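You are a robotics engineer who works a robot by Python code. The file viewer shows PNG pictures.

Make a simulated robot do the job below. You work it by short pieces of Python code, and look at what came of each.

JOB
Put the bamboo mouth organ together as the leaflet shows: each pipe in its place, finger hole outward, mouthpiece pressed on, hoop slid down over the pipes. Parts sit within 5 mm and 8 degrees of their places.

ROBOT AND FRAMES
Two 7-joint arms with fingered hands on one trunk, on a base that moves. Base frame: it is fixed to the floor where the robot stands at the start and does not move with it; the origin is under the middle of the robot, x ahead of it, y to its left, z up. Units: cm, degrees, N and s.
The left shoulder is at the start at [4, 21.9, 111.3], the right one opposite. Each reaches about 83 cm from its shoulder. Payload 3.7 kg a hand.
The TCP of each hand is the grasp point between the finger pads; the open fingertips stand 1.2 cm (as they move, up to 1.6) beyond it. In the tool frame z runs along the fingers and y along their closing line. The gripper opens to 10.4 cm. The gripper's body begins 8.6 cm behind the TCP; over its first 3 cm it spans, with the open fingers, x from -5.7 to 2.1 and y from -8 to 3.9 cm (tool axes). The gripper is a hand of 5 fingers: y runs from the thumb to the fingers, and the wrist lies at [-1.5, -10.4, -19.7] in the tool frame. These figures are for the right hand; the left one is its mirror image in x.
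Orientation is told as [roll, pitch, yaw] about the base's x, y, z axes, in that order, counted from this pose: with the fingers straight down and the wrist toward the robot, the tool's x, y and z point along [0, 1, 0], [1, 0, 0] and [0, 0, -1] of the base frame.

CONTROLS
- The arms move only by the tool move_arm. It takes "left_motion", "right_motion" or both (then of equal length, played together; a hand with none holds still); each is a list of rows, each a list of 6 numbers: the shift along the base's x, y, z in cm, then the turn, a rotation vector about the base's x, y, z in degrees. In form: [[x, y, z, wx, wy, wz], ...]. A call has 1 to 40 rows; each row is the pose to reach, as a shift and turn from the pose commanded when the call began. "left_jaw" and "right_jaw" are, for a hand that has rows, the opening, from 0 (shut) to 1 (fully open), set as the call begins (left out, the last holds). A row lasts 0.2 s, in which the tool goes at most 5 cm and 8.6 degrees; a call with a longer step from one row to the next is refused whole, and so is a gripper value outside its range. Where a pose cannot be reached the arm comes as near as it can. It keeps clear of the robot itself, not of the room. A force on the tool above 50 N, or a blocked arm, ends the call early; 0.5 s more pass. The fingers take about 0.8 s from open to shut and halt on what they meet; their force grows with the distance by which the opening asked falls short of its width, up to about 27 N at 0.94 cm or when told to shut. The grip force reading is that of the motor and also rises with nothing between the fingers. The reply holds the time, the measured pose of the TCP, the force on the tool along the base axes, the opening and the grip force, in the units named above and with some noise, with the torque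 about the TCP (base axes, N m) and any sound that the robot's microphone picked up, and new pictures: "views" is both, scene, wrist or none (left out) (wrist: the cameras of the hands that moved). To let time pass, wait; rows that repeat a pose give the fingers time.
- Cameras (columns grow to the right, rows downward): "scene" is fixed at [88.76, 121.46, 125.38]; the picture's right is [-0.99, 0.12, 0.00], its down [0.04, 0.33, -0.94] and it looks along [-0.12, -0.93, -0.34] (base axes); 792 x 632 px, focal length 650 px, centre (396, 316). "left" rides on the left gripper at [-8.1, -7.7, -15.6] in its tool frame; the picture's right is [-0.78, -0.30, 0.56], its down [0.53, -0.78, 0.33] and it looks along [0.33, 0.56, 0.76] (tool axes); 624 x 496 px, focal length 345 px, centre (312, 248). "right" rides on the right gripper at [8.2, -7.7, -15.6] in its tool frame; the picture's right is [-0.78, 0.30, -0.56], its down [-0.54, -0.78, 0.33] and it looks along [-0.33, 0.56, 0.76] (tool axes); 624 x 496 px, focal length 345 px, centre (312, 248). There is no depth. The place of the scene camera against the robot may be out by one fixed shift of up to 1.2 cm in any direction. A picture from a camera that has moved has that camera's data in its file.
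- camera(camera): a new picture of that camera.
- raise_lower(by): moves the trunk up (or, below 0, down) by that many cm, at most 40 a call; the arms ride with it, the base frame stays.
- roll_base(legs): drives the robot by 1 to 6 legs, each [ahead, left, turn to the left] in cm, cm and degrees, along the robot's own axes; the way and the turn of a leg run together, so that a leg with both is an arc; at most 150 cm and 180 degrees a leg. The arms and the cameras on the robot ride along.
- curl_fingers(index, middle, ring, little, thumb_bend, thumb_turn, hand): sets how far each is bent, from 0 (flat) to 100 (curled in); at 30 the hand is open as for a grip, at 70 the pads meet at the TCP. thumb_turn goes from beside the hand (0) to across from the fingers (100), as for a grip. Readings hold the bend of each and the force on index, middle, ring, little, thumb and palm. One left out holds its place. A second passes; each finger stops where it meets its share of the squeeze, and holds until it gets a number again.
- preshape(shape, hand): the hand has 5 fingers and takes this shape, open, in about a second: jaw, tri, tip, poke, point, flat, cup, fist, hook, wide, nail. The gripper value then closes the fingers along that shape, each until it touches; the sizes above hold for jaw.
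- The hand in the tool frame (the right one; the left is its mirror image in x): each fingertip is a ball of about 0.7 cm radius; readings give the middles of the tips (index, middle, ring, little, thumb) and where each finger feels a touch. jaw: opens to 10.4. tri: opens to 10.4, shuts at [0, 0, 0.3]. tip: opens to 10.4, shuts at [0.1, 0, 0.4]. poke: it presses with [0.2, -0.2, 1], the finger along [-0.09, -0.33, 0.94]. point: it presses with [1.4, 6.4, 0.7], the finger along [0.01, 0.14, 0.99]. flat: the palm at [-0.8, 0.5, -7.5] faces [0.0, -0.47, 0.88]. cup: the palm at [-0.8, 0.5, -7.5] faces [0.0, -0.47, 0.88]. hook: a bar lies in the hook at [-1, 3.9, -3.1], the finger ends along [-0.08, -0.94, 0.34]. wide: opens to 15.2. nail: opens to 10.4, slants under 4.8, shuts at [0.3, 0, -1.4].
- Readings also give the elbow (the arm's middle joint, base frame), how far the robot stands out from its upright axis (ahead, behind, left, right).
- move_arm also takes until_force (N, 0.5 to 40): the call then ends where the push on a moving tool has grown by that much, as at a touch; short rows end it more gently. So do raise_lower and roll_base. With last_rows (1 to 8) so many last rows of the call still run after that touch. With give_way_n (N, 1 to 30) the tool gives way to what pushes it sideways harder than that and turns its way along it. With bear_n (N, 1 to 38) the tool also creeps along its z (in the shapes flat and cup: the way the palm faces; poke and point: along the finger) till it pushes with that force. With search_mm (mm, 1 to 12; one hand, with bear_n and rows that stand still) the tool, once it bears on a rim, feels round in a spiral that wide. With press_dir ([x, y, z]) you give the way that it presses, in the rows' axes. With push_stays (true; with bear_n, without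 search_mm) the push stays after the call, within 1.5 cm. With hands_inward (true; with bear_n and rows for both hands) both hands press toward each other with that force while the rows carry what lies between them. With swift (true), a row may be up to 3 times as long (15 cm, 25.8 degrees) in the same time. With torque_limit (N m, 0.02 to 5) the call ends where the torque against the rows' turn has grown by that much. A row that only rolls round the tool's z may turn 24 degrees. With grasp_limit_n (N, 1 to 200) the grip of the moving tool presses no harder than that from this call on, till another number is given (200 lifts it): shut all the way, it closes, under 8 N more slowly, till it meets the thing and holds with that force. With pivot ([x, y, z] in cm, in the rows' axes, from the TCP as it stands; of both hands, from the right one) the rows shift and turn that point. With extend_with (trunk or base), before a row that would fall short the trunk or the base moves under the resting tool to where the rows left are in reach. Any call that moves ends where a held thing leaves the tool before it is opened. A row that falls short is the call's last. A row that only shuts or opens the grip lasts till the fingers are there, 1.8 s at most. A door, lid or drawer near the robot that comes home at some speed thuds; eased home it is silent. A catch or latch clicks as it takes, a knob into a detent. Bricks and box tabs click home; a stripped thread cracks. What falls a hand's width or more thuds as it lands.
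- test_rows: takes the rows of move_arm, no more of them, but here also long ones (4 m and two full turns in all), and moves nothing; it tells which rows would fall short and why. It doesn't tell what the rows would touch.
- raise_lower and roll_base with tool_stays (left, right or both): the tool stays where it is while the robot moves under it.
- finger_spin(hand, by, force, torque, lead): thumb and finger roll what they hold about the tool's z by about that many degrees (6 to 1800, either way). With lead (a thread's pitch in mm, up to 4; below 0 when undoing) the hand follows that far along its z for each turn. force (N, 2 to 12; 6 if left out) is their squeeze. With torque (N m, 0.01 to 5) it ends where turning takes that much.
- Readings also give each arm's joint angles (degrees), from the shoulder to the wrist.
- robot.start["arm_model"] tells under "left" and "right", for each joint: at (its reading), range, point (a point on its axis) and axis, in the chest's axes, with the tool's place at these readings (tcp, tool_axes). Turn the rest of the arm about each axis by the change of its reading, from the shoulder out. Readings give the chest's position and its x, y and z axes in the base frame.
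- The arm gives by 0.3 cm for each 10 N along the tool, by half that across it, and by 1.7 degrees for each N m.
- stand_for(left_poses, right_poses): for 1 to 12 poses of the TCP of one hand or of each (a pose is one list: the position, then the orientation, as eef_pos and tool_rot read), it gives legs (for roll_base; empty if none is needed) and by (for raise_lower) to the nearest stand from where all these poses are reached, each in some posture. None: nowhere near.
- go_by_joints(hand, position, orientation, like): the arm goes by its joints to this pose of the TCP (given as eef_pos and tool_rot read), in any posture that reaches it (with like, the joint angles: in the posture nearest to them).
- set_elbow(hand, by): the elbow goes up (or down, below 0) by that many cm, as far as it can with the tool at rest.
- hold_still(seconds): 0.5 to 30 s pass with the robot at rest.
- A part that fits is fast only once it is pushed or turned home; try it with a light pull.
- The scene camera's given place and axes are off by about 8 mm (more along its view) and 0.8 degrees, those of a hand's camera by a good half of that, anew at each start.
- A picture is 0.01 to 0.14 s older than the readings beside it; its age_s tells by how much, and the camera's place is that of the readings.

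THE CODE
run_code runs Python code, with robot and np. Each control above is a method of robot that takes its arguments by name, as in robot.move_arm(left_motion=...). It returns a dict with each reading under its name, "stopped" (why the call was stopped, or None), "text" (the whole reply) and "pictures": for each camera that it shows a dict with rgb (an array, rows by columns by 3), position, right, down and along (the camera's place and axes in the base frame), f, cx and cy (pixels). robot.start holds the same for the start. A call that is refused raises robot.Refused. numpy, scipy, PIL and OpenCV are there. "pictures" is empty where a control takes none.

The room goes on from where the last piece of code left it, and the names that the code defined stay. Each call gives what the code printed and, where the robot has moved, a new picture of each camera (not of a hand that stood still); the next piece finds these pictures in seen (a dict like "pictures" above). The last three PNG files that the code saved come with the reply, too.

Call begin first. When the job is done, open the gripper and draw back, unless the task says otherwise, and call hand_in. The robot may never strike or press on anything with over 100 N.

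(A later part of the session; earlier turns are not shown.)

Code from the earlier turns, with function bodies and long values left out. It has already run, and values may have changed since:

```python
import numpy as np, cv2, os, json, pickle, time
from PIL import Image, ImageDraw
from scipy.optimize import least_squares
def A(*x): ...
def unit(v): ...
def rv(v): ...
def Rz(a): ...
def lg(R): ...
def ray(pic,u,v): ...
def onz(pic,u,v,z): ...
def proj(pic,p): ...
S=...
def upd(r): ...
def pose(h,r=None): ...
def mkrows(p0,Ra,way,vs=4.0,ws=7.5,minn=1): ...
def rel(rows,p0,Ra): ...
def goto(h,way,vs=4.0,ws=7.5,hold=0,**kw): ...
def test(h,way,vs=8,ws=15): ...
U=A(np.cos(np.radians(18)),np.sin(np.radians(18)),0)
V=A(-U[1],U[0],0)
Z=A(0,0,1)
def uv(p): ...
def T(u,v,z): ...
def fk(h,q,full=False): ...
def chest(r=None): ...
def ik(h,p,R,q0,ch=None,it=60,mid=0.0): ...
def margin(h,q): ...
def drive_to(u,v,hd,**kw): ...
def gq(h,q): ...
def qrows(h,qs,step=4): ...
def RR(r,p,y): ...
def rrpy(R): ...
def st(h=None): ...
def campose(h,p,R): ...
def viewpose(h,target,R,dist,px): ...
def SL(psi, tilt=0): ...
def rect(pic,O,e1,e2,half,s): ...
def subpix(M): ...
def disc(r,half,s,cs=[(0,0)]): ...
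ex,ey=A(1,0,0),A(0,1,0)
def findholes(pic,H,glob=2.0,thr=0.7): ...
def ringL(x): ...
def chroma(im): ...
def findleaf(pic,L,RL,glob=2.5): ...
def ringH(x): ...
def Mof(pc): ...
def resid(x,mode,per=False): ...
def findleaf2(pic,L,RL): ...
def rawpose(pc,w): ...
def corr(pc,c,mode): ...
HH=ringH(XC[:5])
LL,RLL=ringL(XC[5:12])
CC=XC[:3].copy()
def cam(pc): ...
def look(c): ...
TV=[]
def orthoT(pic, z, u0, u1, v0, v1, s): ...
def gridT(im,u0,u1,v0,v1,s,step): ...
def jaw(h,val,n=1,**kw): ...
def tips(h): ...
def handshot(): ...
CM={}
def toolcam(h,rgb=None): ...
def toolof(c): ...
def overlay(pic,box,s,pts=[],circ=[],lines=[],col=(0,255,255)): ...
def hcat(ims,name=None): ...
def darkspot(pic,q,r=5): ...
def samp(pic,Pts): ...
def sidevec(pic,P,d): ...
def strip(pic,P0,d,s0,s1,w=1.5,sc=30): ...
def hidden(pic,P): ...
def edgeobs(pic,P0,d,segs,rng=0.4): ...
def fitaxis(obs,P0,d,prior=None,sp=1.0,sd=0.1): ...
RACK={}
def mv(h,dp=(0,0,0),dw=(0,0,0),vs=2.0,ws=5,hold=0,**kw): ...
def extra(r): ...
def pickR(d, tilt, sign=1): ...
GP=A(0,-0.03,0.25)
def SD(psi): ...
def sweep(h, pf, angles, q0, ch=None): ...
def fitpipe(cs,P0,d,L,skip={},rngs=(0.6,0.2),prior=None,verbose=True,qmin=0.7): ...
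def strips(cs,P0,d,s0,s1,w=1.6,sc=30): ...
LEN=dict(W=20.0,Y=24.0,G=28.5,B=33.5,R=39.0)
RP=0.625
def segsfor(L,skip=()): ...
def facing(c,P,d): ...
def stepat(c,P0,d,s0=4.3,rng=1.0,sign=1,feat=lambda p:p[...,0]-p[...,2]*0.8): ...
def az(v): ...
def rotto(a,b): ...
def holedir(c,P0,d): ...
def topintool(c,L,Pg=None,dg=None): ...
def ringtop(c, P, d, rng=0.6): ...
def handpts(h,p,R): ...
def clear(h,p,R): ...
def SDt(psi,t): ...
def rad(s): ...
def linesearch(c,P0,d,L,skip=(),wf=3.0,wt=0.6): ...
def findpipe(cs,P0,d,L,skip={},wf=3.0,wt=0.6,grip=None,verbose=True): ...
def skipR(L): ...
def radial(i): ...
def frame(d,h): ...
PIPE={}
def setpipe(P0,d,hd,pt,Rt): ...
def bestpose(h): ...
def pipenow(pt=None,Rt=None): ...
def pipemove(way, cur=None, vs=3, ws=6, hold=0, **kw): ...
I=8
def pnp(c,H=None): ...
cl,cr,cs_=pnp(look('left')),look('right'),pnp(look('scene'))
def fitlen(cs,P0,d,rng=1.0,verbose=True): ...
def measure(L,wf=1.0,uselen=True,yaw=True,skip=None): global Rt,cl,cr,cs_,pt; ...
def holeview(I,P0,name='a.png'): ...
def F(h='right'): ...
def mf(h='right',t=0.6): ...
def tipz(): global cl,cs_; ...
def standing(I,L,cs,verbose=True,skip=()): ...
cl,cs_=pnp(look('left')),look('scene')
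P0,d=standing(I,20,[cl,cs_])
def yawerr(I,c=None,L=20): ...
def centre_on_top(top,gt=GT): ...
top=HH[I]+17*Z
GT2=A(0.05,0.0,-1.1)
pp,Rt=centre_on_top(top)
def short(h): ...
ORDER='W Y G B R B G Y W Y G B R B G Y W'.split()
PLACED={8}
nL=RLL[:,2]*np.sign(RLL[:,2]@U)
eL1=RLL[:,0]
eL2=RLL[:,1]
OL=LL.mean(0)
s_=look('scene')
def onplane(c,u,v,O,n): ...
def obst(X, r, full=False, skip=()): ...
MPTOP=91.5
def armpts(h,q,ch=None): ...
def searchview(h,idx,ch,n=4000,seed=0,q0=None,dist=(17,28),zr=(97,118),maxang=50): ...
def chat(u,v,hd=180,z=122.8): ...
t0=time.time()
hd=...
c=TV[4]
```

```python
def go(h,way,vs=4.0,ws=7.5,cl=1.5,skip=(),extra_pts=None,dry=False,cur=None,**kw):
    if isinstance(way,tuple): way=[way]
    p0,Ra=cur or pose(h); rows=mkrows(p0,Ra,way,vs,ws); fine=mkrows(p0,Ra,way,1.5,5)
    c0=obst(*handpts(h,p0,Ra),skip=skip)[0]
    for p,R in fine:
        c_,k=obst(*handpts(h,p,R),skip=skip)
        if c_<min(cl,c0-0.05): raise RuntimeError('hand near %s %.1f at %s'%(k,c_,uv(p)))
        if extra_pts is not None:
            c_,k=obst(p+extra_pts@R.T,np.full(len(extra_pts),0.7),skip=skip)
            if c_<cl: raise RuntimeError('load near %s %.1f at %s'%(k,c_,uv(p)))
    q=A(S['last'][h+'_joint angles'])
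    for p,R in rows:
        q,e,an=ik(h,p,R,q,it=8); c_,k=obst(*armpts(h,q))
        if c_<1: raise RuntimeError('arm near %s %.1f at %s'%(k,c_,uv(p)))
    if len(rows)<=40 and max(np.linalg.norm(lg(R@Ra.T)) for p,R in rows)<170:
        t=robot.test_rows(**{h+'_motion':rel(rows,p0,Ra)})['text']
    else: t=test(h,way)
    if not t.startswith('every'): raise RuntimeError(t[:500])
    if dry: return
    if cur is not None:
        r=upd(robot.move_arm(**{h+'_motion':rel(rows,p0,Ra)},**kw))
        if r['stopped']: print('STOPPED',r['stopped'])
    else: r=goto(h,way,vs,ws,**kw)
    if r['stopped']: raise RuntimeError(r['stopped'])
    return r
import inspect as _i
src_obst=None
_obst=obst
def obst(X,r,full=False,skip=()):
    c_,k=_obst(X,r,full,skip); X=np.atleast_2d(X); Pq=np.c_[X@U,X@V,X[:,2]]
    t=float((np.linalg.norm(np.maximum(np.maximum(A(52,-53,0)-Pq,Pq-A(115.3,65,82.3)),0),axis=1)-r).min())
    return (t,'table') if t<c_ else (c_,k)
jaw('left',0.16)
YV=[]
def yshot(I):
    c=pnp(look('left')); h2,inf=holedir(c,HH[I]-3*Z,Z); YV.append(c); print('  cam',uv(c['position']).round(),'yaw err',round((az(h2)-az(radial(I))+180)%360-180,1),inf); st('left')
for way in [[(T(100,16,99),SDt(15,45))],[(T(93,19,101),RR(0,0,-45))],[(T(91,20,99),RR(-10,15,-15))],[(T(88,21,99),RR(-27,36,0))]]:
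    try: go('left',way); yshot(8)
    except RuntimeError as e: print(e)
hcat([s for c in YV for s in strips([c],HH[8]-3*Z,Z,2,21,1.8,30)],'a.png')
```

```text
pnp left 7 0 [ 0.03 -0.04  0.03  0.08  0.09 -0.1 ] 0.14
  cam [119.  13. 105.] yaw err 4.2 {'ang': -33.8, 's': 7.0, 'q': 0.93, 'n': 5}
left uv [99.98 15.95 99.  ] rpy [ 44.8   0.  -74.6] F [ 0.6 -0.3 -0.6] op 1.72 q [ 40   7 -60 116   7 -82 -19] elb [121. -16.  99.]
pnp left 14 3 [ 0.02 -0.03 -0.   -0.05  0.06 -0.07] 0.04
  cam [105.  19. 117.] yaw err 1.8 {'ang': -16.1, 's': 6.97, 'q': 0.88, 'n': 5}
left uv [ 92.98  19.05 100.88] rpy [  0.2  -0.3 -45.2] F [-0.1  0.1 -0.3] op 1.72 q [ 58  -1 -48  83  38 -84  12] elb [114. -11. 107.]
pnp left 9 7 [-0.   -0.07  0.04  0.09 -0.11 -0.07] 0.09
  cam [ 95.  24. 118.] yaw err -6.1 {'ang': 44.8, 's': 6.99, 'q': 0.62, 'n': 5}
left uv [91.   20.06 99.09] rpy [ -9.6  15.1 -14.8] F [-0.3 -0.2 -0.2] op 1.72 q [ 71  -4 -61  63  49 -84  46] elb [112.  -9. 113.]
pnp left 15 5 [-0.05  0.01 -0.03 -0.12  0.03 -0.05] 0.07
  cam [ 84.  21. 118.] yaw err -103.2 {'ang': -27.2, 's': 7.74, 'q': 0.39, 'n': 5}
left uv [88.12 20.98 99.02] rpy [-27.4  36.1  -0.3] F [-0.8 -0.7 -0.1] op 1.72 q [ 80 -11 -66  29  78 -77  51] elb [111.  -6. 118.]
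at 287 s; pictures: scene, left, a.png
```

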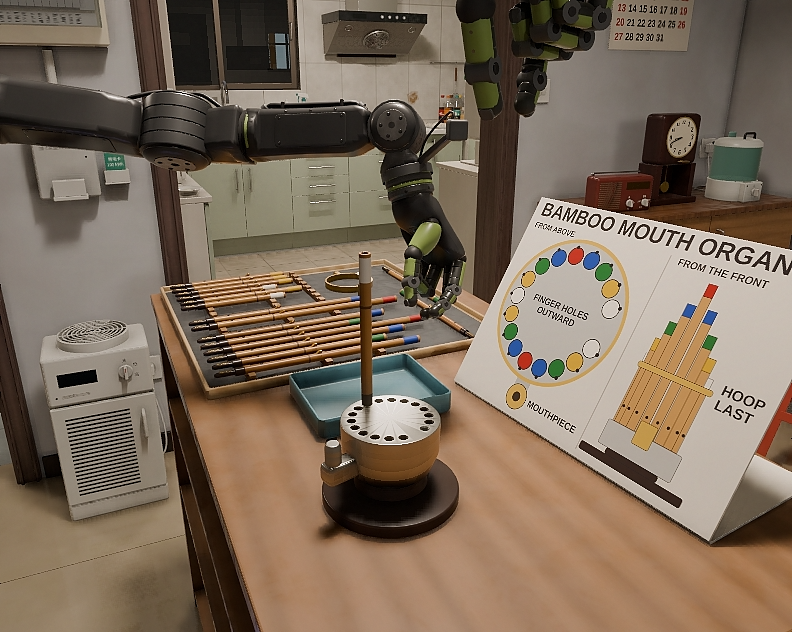

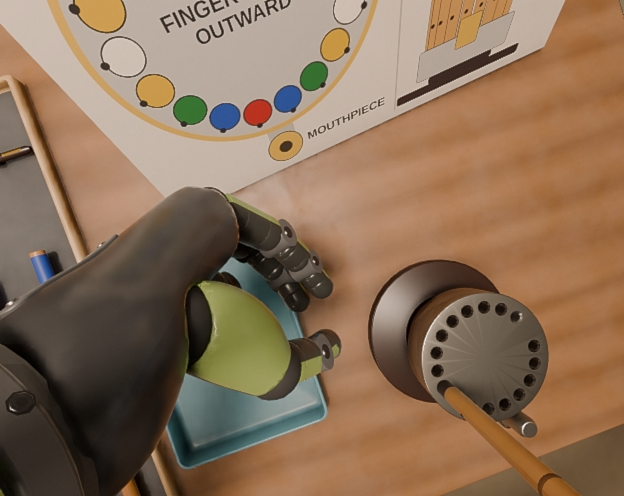

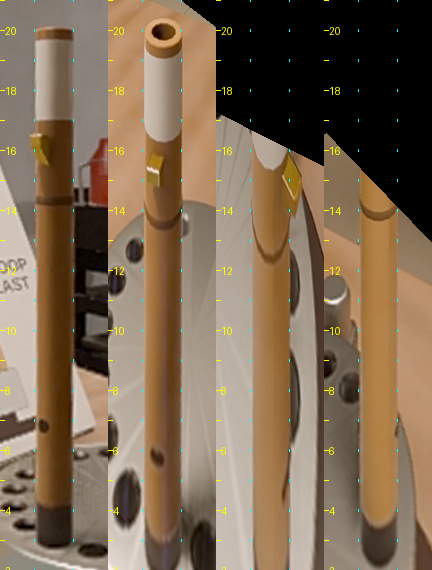

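```python
def holedir(c,P0,d,rh=0.65,dbg=None):
    ob=[o for o in edgeobs(c,P0,d,[(4.7,5.6,RP),(5.6,6.5,RP),(7.5,8.5,RP),(8.5,9.4,RP),(9.4,10.4,RP)],0.25) if o['q']>0.5]
    off=0
    if len(ob)>=3:
        so=least_squares(lambda z:[z[0]+z[1]*(o['s']-7)-o['c'] for o in ob]+[z[1]*0.5],[np.median([o['c'] for o in ob]),0],loss='cauchy',f_scale=0.015); off=so.x[0]*ob[0]['n']
    Pc=P0+off; m=facing(c,Pc+7*d,d); n=np.cross(d,m)
    ss=np.arange(5.4,8.6,0.02); tt=np.arange(-0.8,0.801,0.01); O=Pc+0.55*m
    pr=np.nan_to_num(samp(c,O+ss[:,None,None]*d+tt[None,:,None]*n)); f=pr[...,0]-pr[...,2]
    bg=np.median(f,0,keepdims=True); b0=np.median(bg[0,40:121]); g=((bg-f)/np.maximum(bg,0.6*b0+1)).astype(np.float32); g[:,np.abs(tt)>0.64]=0
    gs=cv2.GaussianBlur(g,(0,0),sigmaX=9,sigmaY=6); gs[(ss<6.2)|(ss>7.8)]=0; i,j=np.unravel_index(np.argmax(gs),gs.shape); s,t=ss[i],tt[j]
    for _ in range(4):
        w=np.clip(g-0.25*gs[i,j],0,None)*(np.hypot((ss[:,None]-s)/0.45,(tt[None]-t)/0.32)<1); W_=w.sum()+1e-9; s=(w.sum(1)@ss)/W_; t=(w.sum(0)@tt)/W_
    X=O+s*d+t*n; o=c['position']; r=unit(X-o); a=o-Pc; a2=a-d*(a@d); r2=r-d*(r@d)
    b=a2@r2/(r2@r2); disc_=b*b-(a2@a2-rh*rh)/(r2@r2); lam=-b-np.sqrt(max(disc_,0)); Xh=a+lam*r; sh=Xh@d; hd=unit(Xh-sh*d)
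    return hd,dict(ang=round(float(np.degrees(np.arctan2(hd@n,hd@m))),1),s=round(float(sh),2),q=round(float(gs[i,j]),2),n=len(ob))
for way in [[(T(91,20,99),RR(-10,15,-15)),(T(90,17,96),RR(0,0,-50))],[(T(86,20,96),RR(0,0,-70))],[(T(88,20,94),RR(15,0,-85))],[(T(95,19,97),SDt(-10,55))],[(T(100,18,98),SDt(0,45))]]:
    try: go('left',way); YV.append(pnp(look('left')))
    except RuntimeError as e: print(e)
for c in YV:
    m=facing(c,HH[8],Z); el=np.degrees(np.arcsin(unit(c['position']-HH[8]-4*Z)[2]))
    print('view',round(az(m)-az(radial(8))),'elev',round(el),'dist',round(np.linalg.norm(c['position']-HH[8]-4*Z)),[round((az(holedir(c,HH[8]-3*Z,Z,rh)[0])-az(radial(8))+180)%360-180,1) for rh in (0.6,0.63,0.66,0.69)],holedir(c,HH[8]-3*Z,Z)[1])
hcat([s for c in YV for s in strips([c],HH[8]-3*Z,Z,4,9,1.0,70)],'a.png')
```

```text
pnp left 14 4 [-0.03 -0.06 -0.06 -0.05  0.03 -0.08] 0.05
pnp left 13 1 [-0.1   0.02 -0.05  0.05 -0.04 -0.14] 0.06
pnp left 11 1 [-0.03 -0.12 -0.03  0.1   0.06 -0.16] 0.1
pnp left 7 6 [-0.05 -0.03  0.02 -0.09  0.02 -0.09] 0.09
pnp left 4 6 [-0.1  -0.02  0.04 -0.01  0.06 -0.01] 0.07
view 38 elev 19 dist 27 [1.7, 3.8, 5.6, 7.2] {'ang': -33.0, 's': 7.01, 'q': 0.56, 'n': 5}
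view 18 elev 62 dist 24 [1.2, 2.1, 2.9, 3.6] {'ang': -15.3, 's': 7.02, 'q': 0.56, 'n': 5}
view -51 elev 76 dist 23 [-2.7, -6.2, -9.2, -11.8] {'ang': 42.7, 's': 7.11, 'q': 0.15, 'n': 5}
view -76 elev 53 dist 28 [3.0, -7.8, -14.1, -18.8] {'ang': 63.7, 's': 7.05, 'q': 0.12, 'n': 5}
view -1 elev 52 dist 21 [3.1, 2.9, 2.7, 2.5] {'ang': 4.0, 's': 7.02, 'q': 0.75, 'n': 5}
view -24 elev 50 dist 21 [2.4, 1.0, -0.3, -1.4] {'ang': 23.9, 's': 7.04, 'q': 0.67, 'n': 5}
view -6 elev 37 dist 20 [3.1, 2.6, 2.2, 1.8] {'ang': 8.6, 's': 7.02, 'q': 0.73, 'n': 3}
view 14 elev 23 dist 25 [4.3, 4.8, 5.2, 5.6] {'ang': -8.8, 's': 7.03, 'q': 0.66, 'n': 5}
view 31 elev 17 dist 27 [7.2, 8.4, 9.5, 10.5] {'ang': -21.6, 's': 7.01, 'q': 0.59, 'n': 4}
at 295 s; pictures: scene, left, a.png
```

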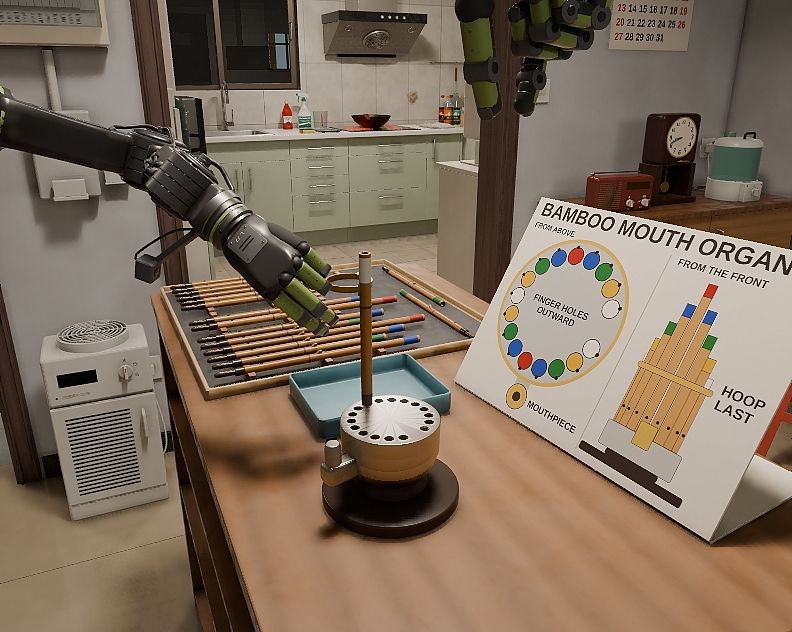

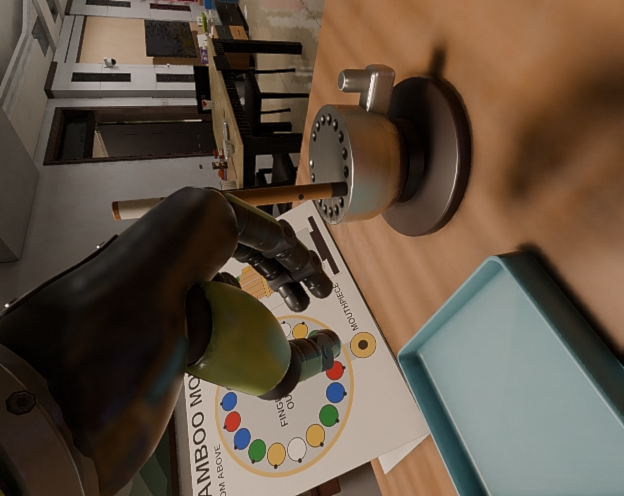

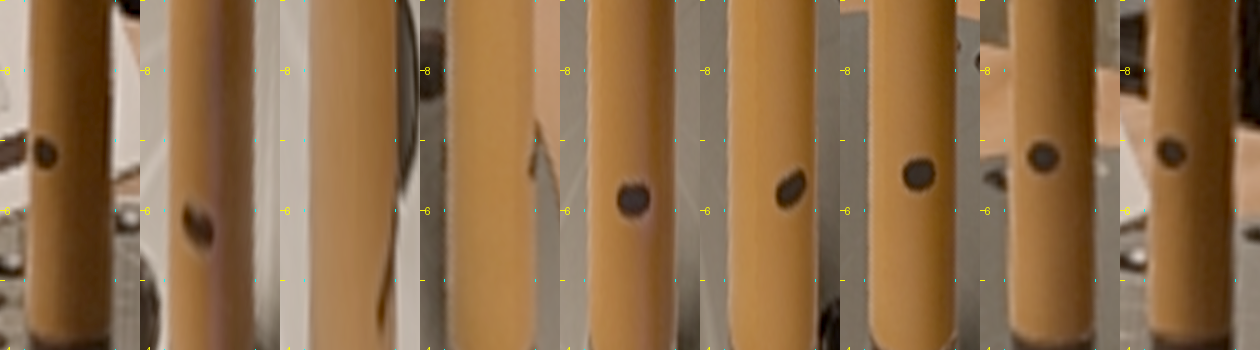

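```python
_hd=holedir
def holedir(c,P0,d): return _hd(c,P0,d,0.605)
go('left',(T(101,2,102),SDt(0,60)))
s_=look('scene'); PH=T(107,62,117); a_=unit(PH-s_['position'])
ims=[]
for k in (0,1):
    zt=unit(-Z+a_*a_[2]); R=np.c_[a_,np.cross(zt,a_),zt] if k==0 else np.c_[np.cross(a_,zt),a_,zt]
    go('right',(PH,R)); s_=look('scene'); pt,Rt=bestpose('right'); e1=Rt[:,1] if k==0 else Rt[:,0]
    im=Image.fromarray((255*(rect(s_,pt-Rt[:,2]*3,e1,Rt[:,2],7,40)/255.)**0.6).astype(np.uint8)); dr=ImageDraw.Draw(im)
    for a in range(-6,7):
        for b in range(-9,4):
            x,y=280+a*40,280+(b+3)*40; dr.ellipse([x-1,y-1,x+1,y+1],fill=(0,255,255) if (a or b) else (255,0,0))
    ims.append(im); tips('right')
hcat(ims,'a.png')
```

```text
right tip op 1.79 gf 0.0 bend [61.0, 93.0, 95.0, 96.0, 63.0, 100.0] ff [0.0, 0.1, 0.0, 0.0, 0.0, 0.0] 
   tips [[0.0, 1.74, 0.41], [-0.9, -0.45, -4.78], [-2.5, -0.67, -5.47], [-3.59, -0.84, -6.13], [0.05, -1.86, 0.34]]
right tip op 1.79 gf 0.0 bend [61.0, 93.0, 95.0, 96.0, 63.0, 100.0] ff [0.1, 0.0, 0.0, 0.0, 0.0, 0.1] 
   tips [[0.0, 1.74, 0.41], [-0.9, -0.45, -4.78], [-2.5, -0.67, -5.47], [-3.59, -0.84, -6.13], [0.05, -1.86, 0.34]]
at 302 s; pictures: scene, right, left, a.png
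```

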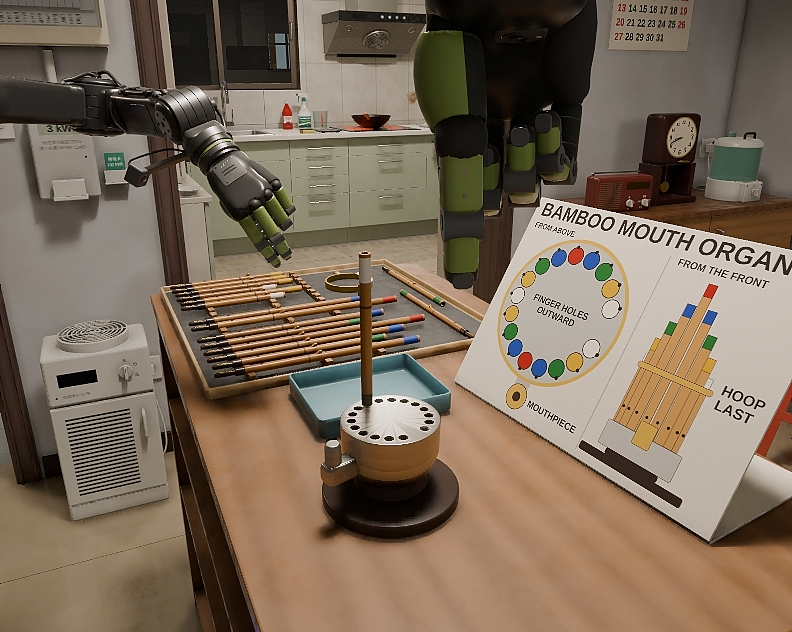

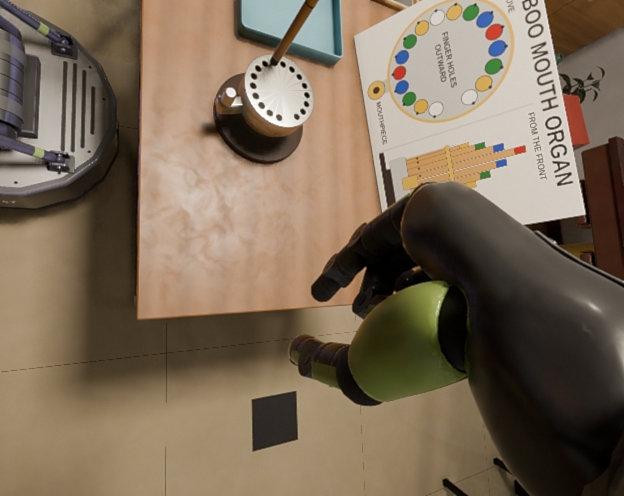

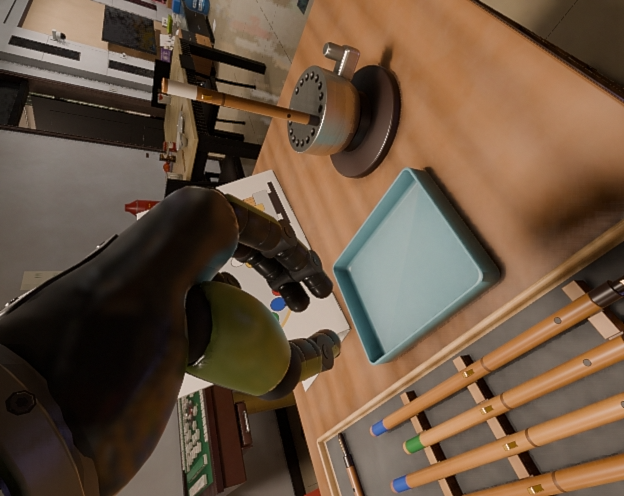

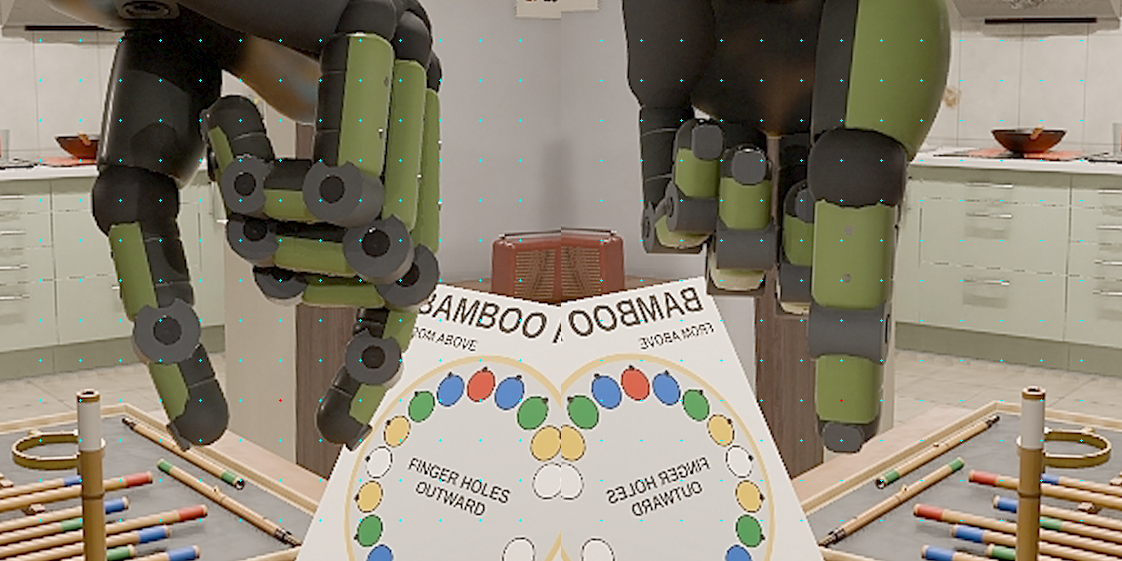

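```python
BODY=[(0.3,-3.6,-5,1.2),(0.8,-3.2,-8,1.9),(1.2,3.3,-7.8,1.2),(-2.6,-0.6,-4.3,0.9),(-2.6,2.3,-4.1,0.9),(-3.8,-0.8,-5.6,0.9),(-4,1.3,-5.6,0.9),(-4.3,1.8,-8.8,1.3),(-1.5,0,-10.5,3.4),(-1.5,-3.5,-12.5,3.8),(-1.5,-7,-15.5,3.8),(-1.5,-10.4,-19.7,4.5),(8.6,-8.2,-16.3,2.8)]
def handpts(h,p,R):
    o=max(S['last'][h+'_opening'],0.9)/2-0.9
    if S['last'][h+'_shape']=='tip': X=[(0,1.72+o,0.4,0.78),(0.2,2.4+o,-1.1,0.82),(0.7,3.1+o/2,-3.3,0.9),(0,-1.88-o,0.35,0.85),(0.1,-2.9-o*.8,-1.7,0.92),(-1,0,-3.1,0.8),(-1,1.6,-3.1,0.8),(-1,3.2,-3.1,0.85)]
    else: X=[(0,-1.8-o,0.3,0.85),(0.1,-2.8-o*.8,-1.7,0.92),(0.9,1.7+o,0.35,0.78),(0.95,3+o,-1.1,0.85),(1.1,4.2+o/2,-3.2,0.95),(-0.9,1.7+o,0.4,0.78),(-0.95,3.2+o,-1.1,0.85),(-0.9,4.5+o/2,-3.2,0.95)]
    X=A(X+BODY); return p+(X[:,:3]*(A(-1,1,1) if h=='left' else 1))@R.T,X[:,3]
def segdist(X,a,b):
    t=np.clip((X-a)@(b-a)/((b-a)@(b-a)),0,1); return np.linalg.norm(X-a-t[:,None]*(b-a),axis=1)
_hid=hidden
OCC=[None]
def hidden(pic,P):
    if _hid(pic,P): return True
    o=pic['position']; r=(P-o)
    for i in PLACED:
        if np.linalg.norm(P[:2]-HH[i,:2])<0.9: continue
        t=((HH[i]-o)[:2]@r[:2])/(r[:2]@r[:2]); X=o+t*r
        if 0<t<1 and np.linalg.norm((X-HH[i])[:2])<1.3 and X[2]<CC[2]+LEN[ORDER[i]]-3+1.0: return True
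    return False
def pnp(c,verbose=False):
    o={}; lf={}
    free=[i for i in range(17) if i not in PLACED and not hidden(c,HH[i]) and np.min([np.linalg.norm(HH[i]-HH[j]) for j in PLACED]+[9])>1.0]
    if len(free)>=1:
        for i in free:
            im=cv2.cvtColor(rect(c,HH[i],ex,ey,1.0,40),cv2.COLOR_RGB2GRAY).astype(np.float32)
            x,y,q=subpix(cv2.matchTemplate(-im,disc(0.47,0.7,40),cv2.TM_CCOEFF_NORMED)); dd=A(x-12,y-12,0)/40
            if q>0.75 and np.abs(dd).max()<0.28: o[i]=proj(c,HH[i]+dd)
    lf=findleaf2(c,LL,RLL)
    if not(o or lf): return c
    def mk(z):
        M=rv(z[3:])@Mof(c); return dict(c,position=c['position']+z[:3],right=M[:,0],down=M[:,1],along=M[:,2])
    def f(z):
        c2=mk(z); return np.r_[np.array([proj(c2,HH[i])-q for i,q in o.items()]+[proj(c2,LL[i])-q for i,q in lf.items()]).ravel()/0.25,z[:3]/0.1,z[3:]/0.13]
    so=least_squares(f,np.zeros(6),loss='soft_l1',f_scale=1.5)
    if verbose: print('pnp',c['cam'],len(o),len(lf),so.x)
    return mk(so.x)
SG=dict(W=10.6,Y=11.2,G=12.6,B=12.8,R=12.8)
CUR={}
def pick(P0,d,col,tilt=20,sign=1,sg=None,hover=8):
    sg=sg or SG[col]; Rp=pickR(d,tilt,sign)
    jaw('left',0.3,grasp_limit_n=10); jaw('left',0.165)
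    Pg=P0+sg*d; go('left',[(Pg-Rp@GP-Rp[:,2]*3+Z*hover,Rp),(Pg-Rp@GP-Rp[:,2]*3,Rp)],vs=3.5,cl=-1.5)
    c=look('left'); pt,Rt=toolof(c)
    ob=[o for o in edgeobs(c,P0,d,[(s,s+1.0,RP) for s in np.arange(4.6,LEN[col]-2,1.0)],0.5) if o['q']>1.5 and abs(o['s']-sg)<9]
    cc_=np.median([o['c'] for o in ob]); n=ob[0]['n']; hz=unit(np.cross(Z,d)); P0=P0+hz*cc_/(hz@n)
    if not hidden(c,P0+4.4*d): P0=fitlen([c],P0,d,verbose=False)
    e=Rt.T@(P0+sg*d-pt)-GP; print('pick off',e,'edges',len(ob),round(float(cc_),2))
    if len(ob)<3 or abs(e[1])>0.5: raise RuntimeError('pick check')
    mv('left',Rt@A(e[0],e[1],0.8),vs=1)
    r=mv('left',Rt@A(0,0,e[2]-0.8),vs=0.45,until_force=4)
    if r['stopped']: raise RuntimeError('touch in pick')
    jaw('left',0,n=2,grasp_limit_n=10); print('left',short('left'))
    f=S['last']['left_finger forces']
    if min(f[0],f[1])<2 or f[4]<6: raise RuntimeError('grip')
    mv('left',A(0,0,1.5)-Rt[:,2]*A(1,1,0),vs=0.5); mv('left',Z*4,vs=1.5)
    CUR.clear(); CUR.update(col=col,L=LEN[col],sg=sg,sign=sign)
def loadpts():
    return np.array([GP+A(CUR['sign']*(s-CUR['sg']),0,0) for s in np.linspace(0,CUR['L'],14)])
HO=T(101,13,92.8)
def SU(psi): return Rz(198+psi)@np.array([[0,0,1],[0,1,0],[-1,0,0.]])
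def present(psi,via=None):
    p,R=pose('left'); zt=HO[2]+CUR['sg']; Sx=SD if CUR['sign']>0 else SU
    way=[(A(p[0],p[1],max(98,p[2])),R)]+(via or [(T(100,min(uv(p)[1]+22,-3),zt+1),Sx(max(psi,-45) if CUR['sign']>0 else -30))])+[(HO+Z*CUR['sg']-Sx(psi)@GP,Sx(psi))]
    go('left',way,vs=3.5,ws=7,extra_pts=loadpts()); st('left')
GT=A(0.05,-0.05,-1.15)
def views3(): 
    global cl,cr,cs_
    cl,cr,cs_=pnp(look('left')),pnp(look('right')),look('scene'); return [cl,cr,cs_]
def handover(yh):
    global P0,d
    L=CUR['L']; sg=CUR['sg']
    if S['last']['right_shape']!='tip': upd(robot.preshape(shape='tip',hand='right'))
    jaw('right',0.26)
    p,R=pose('right'); zt=HO[2]+L+5
    go('right',[(A(p[0],p[1],max(p[2],zt)),R),(A(HO[0],HO[1],zt),RR(0,0,yh))])
    sk=dict(scene=[(sg-3,sg+3)],right=[(0,sg+4)],left=[(sg-1.5,99)])
    for it in range(2):
        cs=views3(); pl,Rl=toolof(cl); gp=pl+Rl@GP; dd=Rl[:,0]*CUR['sign'] if it==0 else Z
        P0,d=findpipe(cs,gp-sg*dd,dd,L,sk,wf=1.0,wt=1.5,grip=(sg,gp,0.1)); P0=fitlen([cl,cs_],P0,d,verbose=False)
        w=rotto(d,Z)
        if np.linalg.norm(w)<0.8 or it: break
        mv('left',dw=w,ws=2,hold=1)
    top=P0+L*d; pp,Rt=centre_on_top(top)
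    if np.linalg.norm((pp-Rt.T@(top-bestpose('right')[0]))[:2])>0.6: raise RuntimeError('top mismatch')
    mv('right',Rt@(pp-GT-A(0,0,2.5)),vs=2); r=mv('right',Rt@A(0,0,2.5),vs=0.8,until_force=3)
    if r['stopped']: raise RuntimeError('touch at top')
    pp,Rt=centre_on_top(top); e=(pp-GT)*A(1,1,0)
    if np.linalg.norm(e)>0.07: mv('right',Rt@e,hold=1)
    jaw('right',0,n=3,grasp_limit_n=7); print('right',short('right'))
    f=S['last']['right_finger forces']; t=S['last']['right_fingertips']
    if min(f[0],f[4])<4 or t[0][1]-t[4][1]<1.9: raise RuntimeError('right grip')
def letgo():
    global P0,d
    L=CUR['L']; sg=CUR['sg']
    jaw('left',0.15,n=2); jaw('left',0.36); print('right',short('right'))
    hs=[]
    for k in range(2):
        cs=views3(); pt,Rt=toolof(cr); gp=pt+Rt@A(0.03,-0.08,0.35); sk=skipR(L)
        if k==0: sk=dict(scene=sk['scene']+[(sg-3,sg+3)],right=sk['right'],left=[(sg-1.5,99)])
        P0,d=findpipe(cs,P0,unit(gp-P0),L,sk,wf=2.0,grip=(L-1.5,gp,0.12)); P0=fitlen([cl,cs_],P0,d,verbose=False)
        hd,inf=holedir(cl,P0,d); print(' hole az',round(az(hd),1),inf); hs.append(hd)
        if k==0: p,R=pose('left'); mv('left',-R[:,2]*5.0,vs=1.5)
    setpipe(P0,d,unit(hs[0]+hs[1]),pt,Rt); print('top in tool',Rt.T@(P0+L*d-pt))
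go('right',(T(100,42,122),RR(0,0,40)))
pick(*RACK[5],'W'); present(-85)
handover(100)
```

```text
pick off [-0.33 -0.11  2.97] edges 5 0.1
left op 0.67 gf 9.8 ff [5.1, 5.1, 10.1] [[-0.9, 1.13, 0.38], [0.79, 1.2, 0.42], [0.0, -1.04, 0.29]]
left uv [100.98  12.87 103.33] rpy [  89.8    0.1 -174.9] F [-0.2 -0.1 -1. ] op 0.6 q [  43   13  -34   68  122  -97 -169] elb [119. -19. 101.]
fit left 4/6 right 4/4 scene 6/9 tip [101.18  12.77  92.62] tilt [-1.2  0.4]
fit left 5/6 right 3/4 scene 8/9 tip [100.83  12.39  92.7 ] tilt [0.6 2.3]
top in tool [-0.1  -0.35  5.28] seen [-0.14 -0.24  5.28] 0.92
top in tool [ 0.02 -0.14 -1.1 ] seen [ 0.1   0.46 -1.1 ] 0.77
right op 0.82 gf 6.9 ff [6.6, 6.4] [[0.11, 1.18, 0.39], [0.0, -1.17, 0.28]]
at 336 s; pictures: scene, right, left
```

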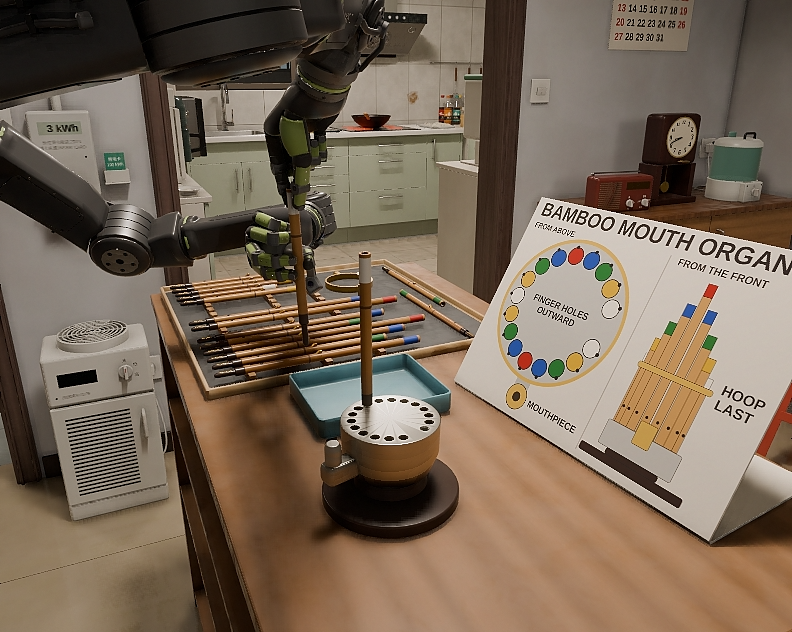

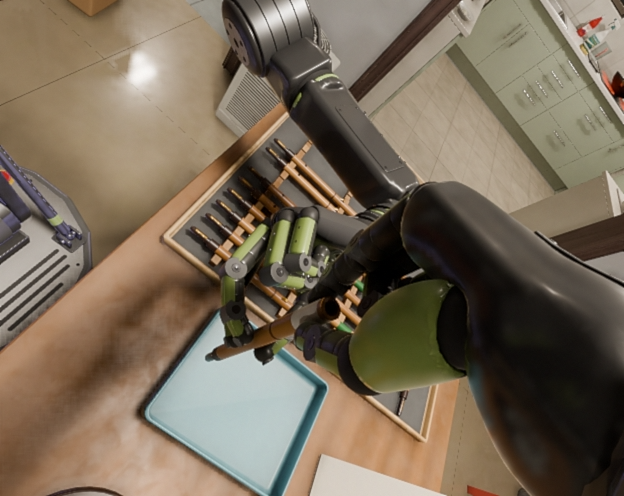

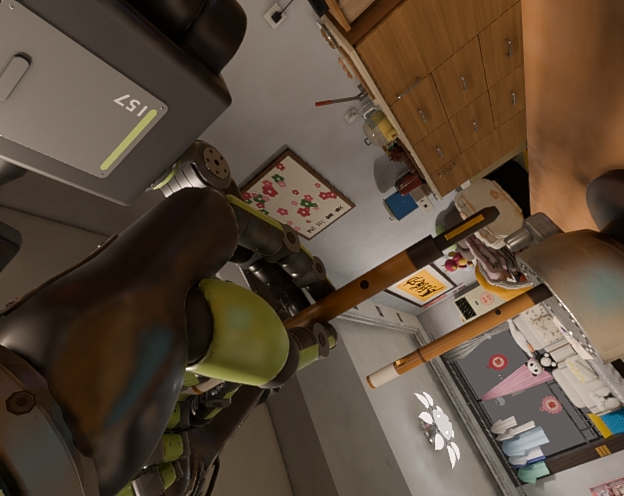

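```python
cs=views3(); pt,Rt=toolof(cr); pl,Rl=toolof(cl); gl=pl+Rl@GP; gr=pt+Rt@A(0.03,-0.08,0.35)
print('line between grips',uv(unit(gr-gl))[:2]*57.3); st()
tc=toolcam('right',cr['rgb']); print(ringtop(tc,GT,A(0,0,1.)))
dd=unit(gr-gl)
hcat([overlay(tc,(270,270,370,370),4,pts=[GT])]+strips(cs,gl-10.6*dd,dd,-1,22,1.8,18),'a.png')
```

```text
line between grips [ 0.7  -3.29]
left uv [100.96  12.78 103.38] rpy [  90.4    1.3 -174.8] F [0.2 0.6 1.1] op 0.57 q [  43   13  -34   68  122  -97 -171] elb [120. -19. 101.]
right uv [101.06  12.56 111.53] rpy [-0.2 -0.1 99.7] F [0.  0.2 0.3] op 0.82 q [104  34 -95  93 127 -65 -46] elb [115.  47. 129.]
(array([ 0.2 ,  0.04, -1.15]), 0.723961353302002)
at 336 s; pictures: a.png
```

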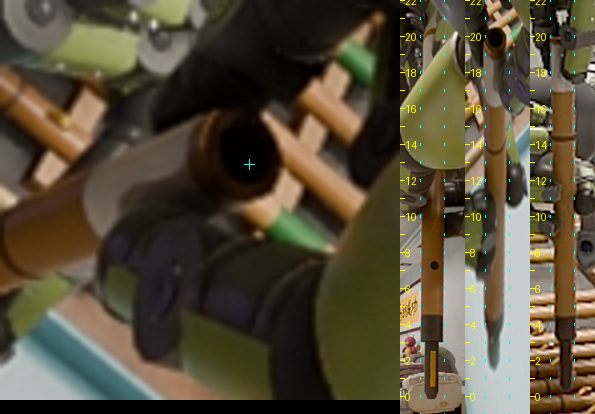

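```python
def azv(a): return Rz(198+a)@ex
def wrap(a): return (a+180)%360-180
def checkheld(rows,cl=0.8,skip=()):
    Xl,rl=handpts('left',*pose('left')); Xa,ra=armpts('left',S['last']['left_joint angles']); Xl=np.r_[Xl,Xa]; rl=np.r_[rl,ra]; L=CUR['L']
    for p,R in rows:
        tip=p+R@PIPE['t']; dd=R@PIPE['F'][:,2]
        m=(segdist(Xl,tip,tip+L*dd)-rl-RP).min()
        if m<cl: raise RuntimeError('pipe near left hand %.1f at %s'%(m,uv(tip)))
        c_,k=obst(tip+np.linspace(1.2,L,20)[:,None]*dd,np.full(20,RP),skip=skip)
        if c_<cl: raise RuntimeError('pipe near %s %.1f at %s'%(k,c_,uv(tip)))
        c_,k=obst(*handpts('right',p,R),skip=skip)
        if c_<0.5: raise RuntimeError('right hand near %s %.1f at %s'%(k,c_,uv(tip)))
def carry(I,delta=None,out=3.0,side=None):
    pt,Rt=bestpose('right'); P,dd,hd=pipenow(pt,Rt)
    D=wrap(az(radial(I))-az(hd))
    if delta is not None: D+=360*round((delta-D)/360)
    a0=az(P-CC); Da=wrap(az(radial(I))-a0)
    if side is not None and np.sign(Da)!=side: Da+=360*side
    n=max(1,int(abs(Da)/25)+1); way=[]; zt=CC[2]+1.6
    way.append((A(P[0],P[1],zt)+azv(a0)*(-3),Z,hd))
    for k in range(n+1):
        f=(k+1)/(n+1); q=CC+azv(a0+Da*k/n)*8.6; q[2]=zt; way.append((q,Z,Rz(D*f)@hd))
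    way.append((HH[I]+radial(I)*out+Z*0.9,Z,radial(I)))
    w=[]
    for tip,d_,h_ in way: R=frame(d_,h_)@PIPE['F'].T; w.append((tip-R@PIPE['t'],R))
    checkheld(mkrows(pt,Rt,w,1,4)); print('turn',round(D),'arc',round(Da))
    pipemove(way,cur=(pt,Rt),vs=2.5,ws=6.5,hold=1); st('right'); print(short('right'))
def heldclear(h,way):
    P,dd,hd=pipenow(*pose('right')); p0,Ra=pose(h)
    for p,R in mkrows(p0,Ra,way,1.5,5):
        X,r=handpts(h,p,R); m=(segdist(X,P,P+CUR['L']*dd)-r-RP).min()
        if m<1.5: raise RuntimeError('left near held pipe %.1f'%m)
def measure(I,wf=1.2,inhole=False,verbose=True):
    global pt,Rt,P0,d,hd
    L=CUR['L']; cs=views3(); pt,Rt=toolof(cr); Pm,dm,hd=pipenow(pt,Rt); gp=Pm+(L-1.5)*dm; sk=skipR(L)
    if inhole: sk={k:v+[(0,3.3)] for k,v in sk.items()}
    P0,d=findpipe(cs,Pm,dm,L,sk,wf=wf,wt=0.3,grip=(L-1.5,gp,0.12),verbose=verbose)
    try:
        Pn=fitlen([cl,cs_],P0,d,rng=0.5,verbose=False)
        if np.isfinite(Pn).all(): P0=Pn
    except Exception: pass
    if verbose: print(' vs model',uv(P0-Pm),'tip-hole (out,tan,z)',np.round([(P0-HH[I])@radial(I),(P0-HH[I])@np.cross(Z,radial(I)),P0[2]-CC[2]],2))
    for c in (cl,cs_):
        if facing(c,P0+7*d,d)@hd>0.7 and not hidden(c,P0+7*d):
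            h2,inf=holedir(c,P0,d); print(' yaw err',c['cam'],round(wrap(az(h2)-az(radial(I))),1),'model',round(wrap(az(hd)-az(radial(I))),1),inf)
    setpipe(P0,d,hd,pt,Rt)
def showfit(name='a.png',sc=16): 
    L=CUR['L']; hcat([s.rotate(-90,expand=True).transpose(Image.TRANSPOSE) for s in strips([cl,cs_,cr],P0,d,-2,L+1,2.2,sc)],name)
WA=(T(100,15,99),SDt(15,45))
letgo(); I=16; carry(I,delta=-130)
heldclear('left',[WA]); go('left',WA); st('left'); measure(I); hcat(strips([cl,cs_,cr],P0,d,-2,21,2.2,20),'a.png')
```

```text
right op 0.81 gf 6.7 ff [6.3, 6.4] [[0.11, 1.18, 0.39], [0.0, -1.17, 0.28]]
fit left 5/6 right 8/9 scene 6/6 tip [100.47  12.83  92.62] tilt [ 1.7 -2. ]
 hole az 83.2 {'ang': 13.2, 's': 6.94, 'q': 0.71, 'n': 3}
fit left 8/8 right 8/10 scene 10/12 tip [100.44  12.78  92.72] tilt [ 2.2 -1.1]
 hole az 79.5 {'ang': 4.0, 's': 6.93, 'q': 0.68, 'n': 5}
top in tool [ 0.08  0.1  -1.12]
turn -138 arc -154
right uv [ 93.79  38.92 111.26] rpy [  1.6  -1.5 -37.5] F [-0.3  1.3 -0.8] op 0.91 q [ 127   52 -123  109   71  -80   94] elb [124.  55. 135.]
op 0.91 gf 7.2 ff [6.8, 6.8] [[0.11, 1.09, 0.35], [0.08, -1.13, 0.33]]
left uv [100.07  15.01  99.02] rpy [ 45.1  -0.4 -74.8] F [ 0.2 -0.4 -0.1] op 3.41 q [ 31   3 -52 118   3 -82 -30] elb [124. -14.  96.]
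fit left 9/12 right 9/10 scene 12/12 tip [93.62 38.71 92.52] tilt [0.8 0.2]
 vs model [-0.32 -0.2   0.13] tip-hole (out,tan,z) [3.12 0.06 1.13]
at 349 s; pictures: scene, right, left, a.png
```

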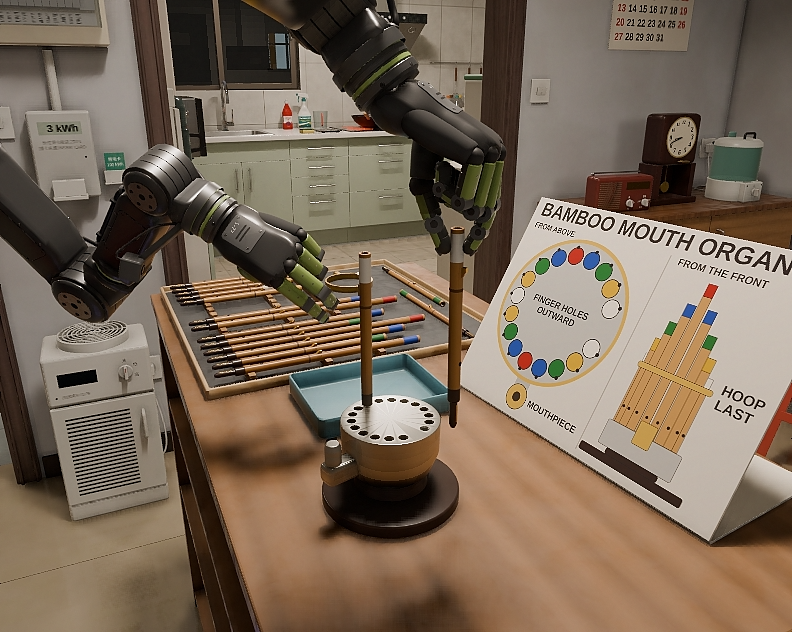

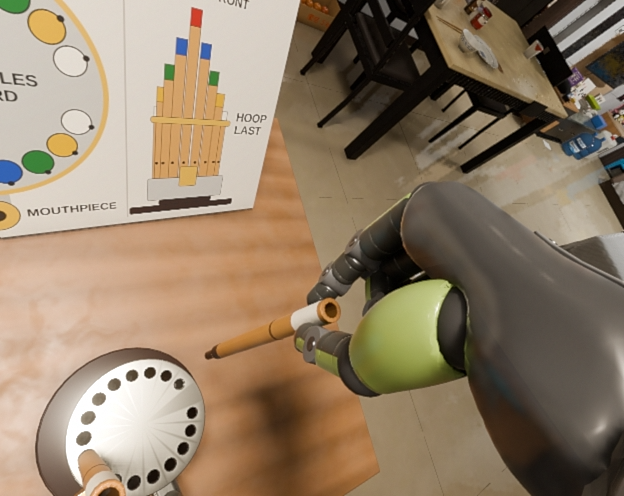

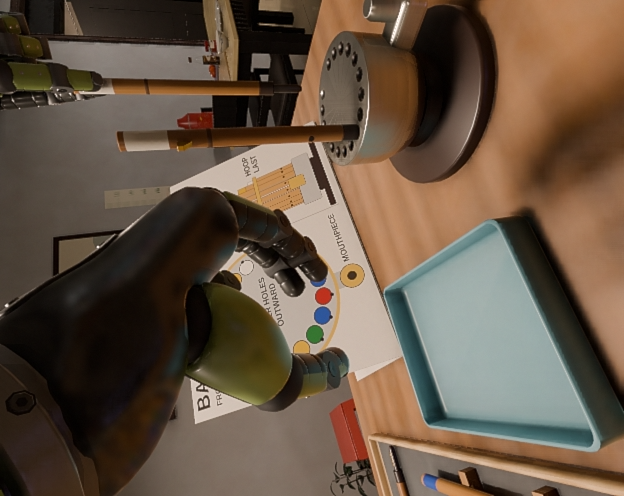

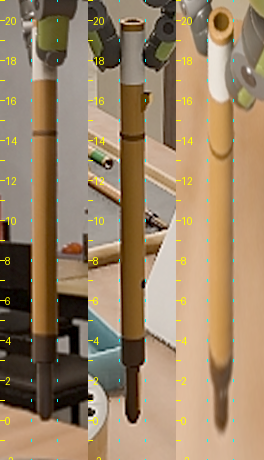

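```python
def insert(I,lean=0.0):
    global P0,d,hd
    L=CUR['L']; dl=unit(Z+np.tan(np.radians(lean))*radial(I))
    pipemove([(HH[I]+radial(I)*1.5+Z*0.7,dl,radial(I)),(HH[I]+Z*0.6,dl,radial(I))],cur=(pt,Rt),vs=0.7,ws=2,hold=1)
    for k in range(3):
        measure(I,wf=0.6); e=(P0-HH[I])*A(1,1,0); et=(P0+L*d-HH[I]-L*dl)*A(1,1,0)
        if np.linalg.norm(e)<0.12 and np.linalg.norm(et)<0.2: break
        if np.linalg.norm(e)>0.6: raise RuntimeError('tip far off')
        pipemove([(HH[I]+Z*0.6,dl,radial(I))],cur=(pt,Rt),vs=0.5,ws=1,hold=1)
    else: raise RuntimeError('no convergence')
    r=pipemove([(HH[I]-Z*0.6,dl,radial(I)),(HH[I]-Z*2.6,Z,radial(I))],cur=(pt,Rt),vs=0.3,ws=1,until_force=2.5)
    if r['stopped']: raise RuntimeError('blocked '+str(mf()))
    measure(I,wf=0.3,inhole=True)
    if np.linalg.norm((P0-HH[I])[:2])>0.25 or abs(P0[2]-CC[2]+2.6)>0.3: raise RuntimeError('not in')
    top=P0+(L-1.5)*d; mv('right',(HH[I]-top)*A(1,1,0)+Z*(CC[2]-3.03-P0[2]),vs=0.15,hold=1); print('seat',mf())
def release(I,up=5):
    jaw('right',0,n=3,grasp_limit_n=3); jaw('right',0.2,n=2); mv('right',Z*up,vs=1); PLACED.add(I)
insert(I); release(I)
t0=time.time(); RV={}
for idx in ([14,15,16],[16,0,1],[2,3,4]):
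    o=searchview('right',idx,chest(),n=5000,q0=[90,50,-80,70,110,-70,-40],maxang=38); o.sort(key=lambda x:-min(x['m'],25)+x['dist']+max(0,x['cp'][2]-108)); RV[tuple(idx)]=o
    print(idx,len(o),round(time.time()-t0,1))
    for x in o[:4]: print('   cam',uv(x['cp']).round(),'tcp',uv(x['p']).round(),rrpy(x['R']).round(),x['q'].round(),round(x['cl'],1),round(x['m']),x['px'].round())
```

```text
fit left 9/12 right 9/10 scene 12/12 tip [95.08 36.09 92.02] tilt [ 0.5 -0.2]
 vs model [-0.13 -0.    0.02] tip-hole (out,tan,z) [0.13 0.31 0.51]
fit left 10/12 right 8/10 scene 12/12 tip [95.45 36.11 92.09] tilt [0.  0.3]
 vs model [ 0.   -0.06  0.01] tip-hole (out,tan,z) [-0.06 -0.01  0.58]
fit left 8/9 right 6/8 scene 9/9 tip [95.38 36.05 88.97] tilt [0.3 0.3]
 vs model [-0.18 -0.13 -0.01] tip-hole (out,tan,z) [-0.07  0.08 -2.56]
seat [-0.12  0.22  0.19]
[14, 15, 16] 2 4.2
   cam [ 80.  43. 115.] tcp [90. 42. 99.] [ -5.  27. -93.] [ 91.  44. -96.  66.  86. -94. 113.] 5.2 21 [300. 428.]
   cam [ 85.  45. 118.] tcp [ 98.  44. 105.] [-22.  28. -99.] [ 106.   50. -110.   74.  102. -106.  109.] 3.8 9 [121. 349.]
[16, 0, 1] 24 6.5
   cam [ 96.  53. 104.] tcp [107.  40.  96.] [ -49.   61. -142.] [ 65.  76. -80.  91. 122. -83. 111.] 4.7 32 [104. 321.]
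   cam [ 95.  58. 100.] tcp [103.  41.  93.] [-89.  83. 174.] [ 35.  70. -52.  75. 132. -76.  86.] 3.6 32 [202. 339.]
   cam [ 96.  57. 103.] tcp [99. 43. 91.] [ 73.  65. -22.] [ 24.  68. -41.  78. 127. -57.  61.] 3.7 37 [200. 380.]
   cam [ 96.  57. 100.] tcp [87. 41. 92.] [-39.  12. 130.] [  57.   44.  -46.   52.  103.  -86. -150.] 3.7 22 [442. 124.]
[2, 3, 4] 214 30.4
   cam [114.  44.  99.] tcp [96. 44. 93.] [ -1. -42.  29.] [ 16.  79. -50.  98.  46.  22.  23.] 5.1 46 [158. 149.]
   cam [117.  39. 100.] tcp [100.  44.  92.] [ 37. -40. -25.] [ 27.  82. -79. 112. 111.  50. -10.] 5.2 32 [112. 243.]
   cam [116.  42.  99.] tcp [98. 45. 98.] [-33. -38.  44.] [ 46.  89. -83. 115. 102.  27. -51.] 4.4 29 [154. 138.]
   cam [116.  43. 100.] tcp [98. 44. 94.] [ 67. -38. -40.] [ 26.  74. -77.  98.  92.  57.  25.] 4.3 46 [ 84. 363.]
at 360 s; pictures: scene, right
```

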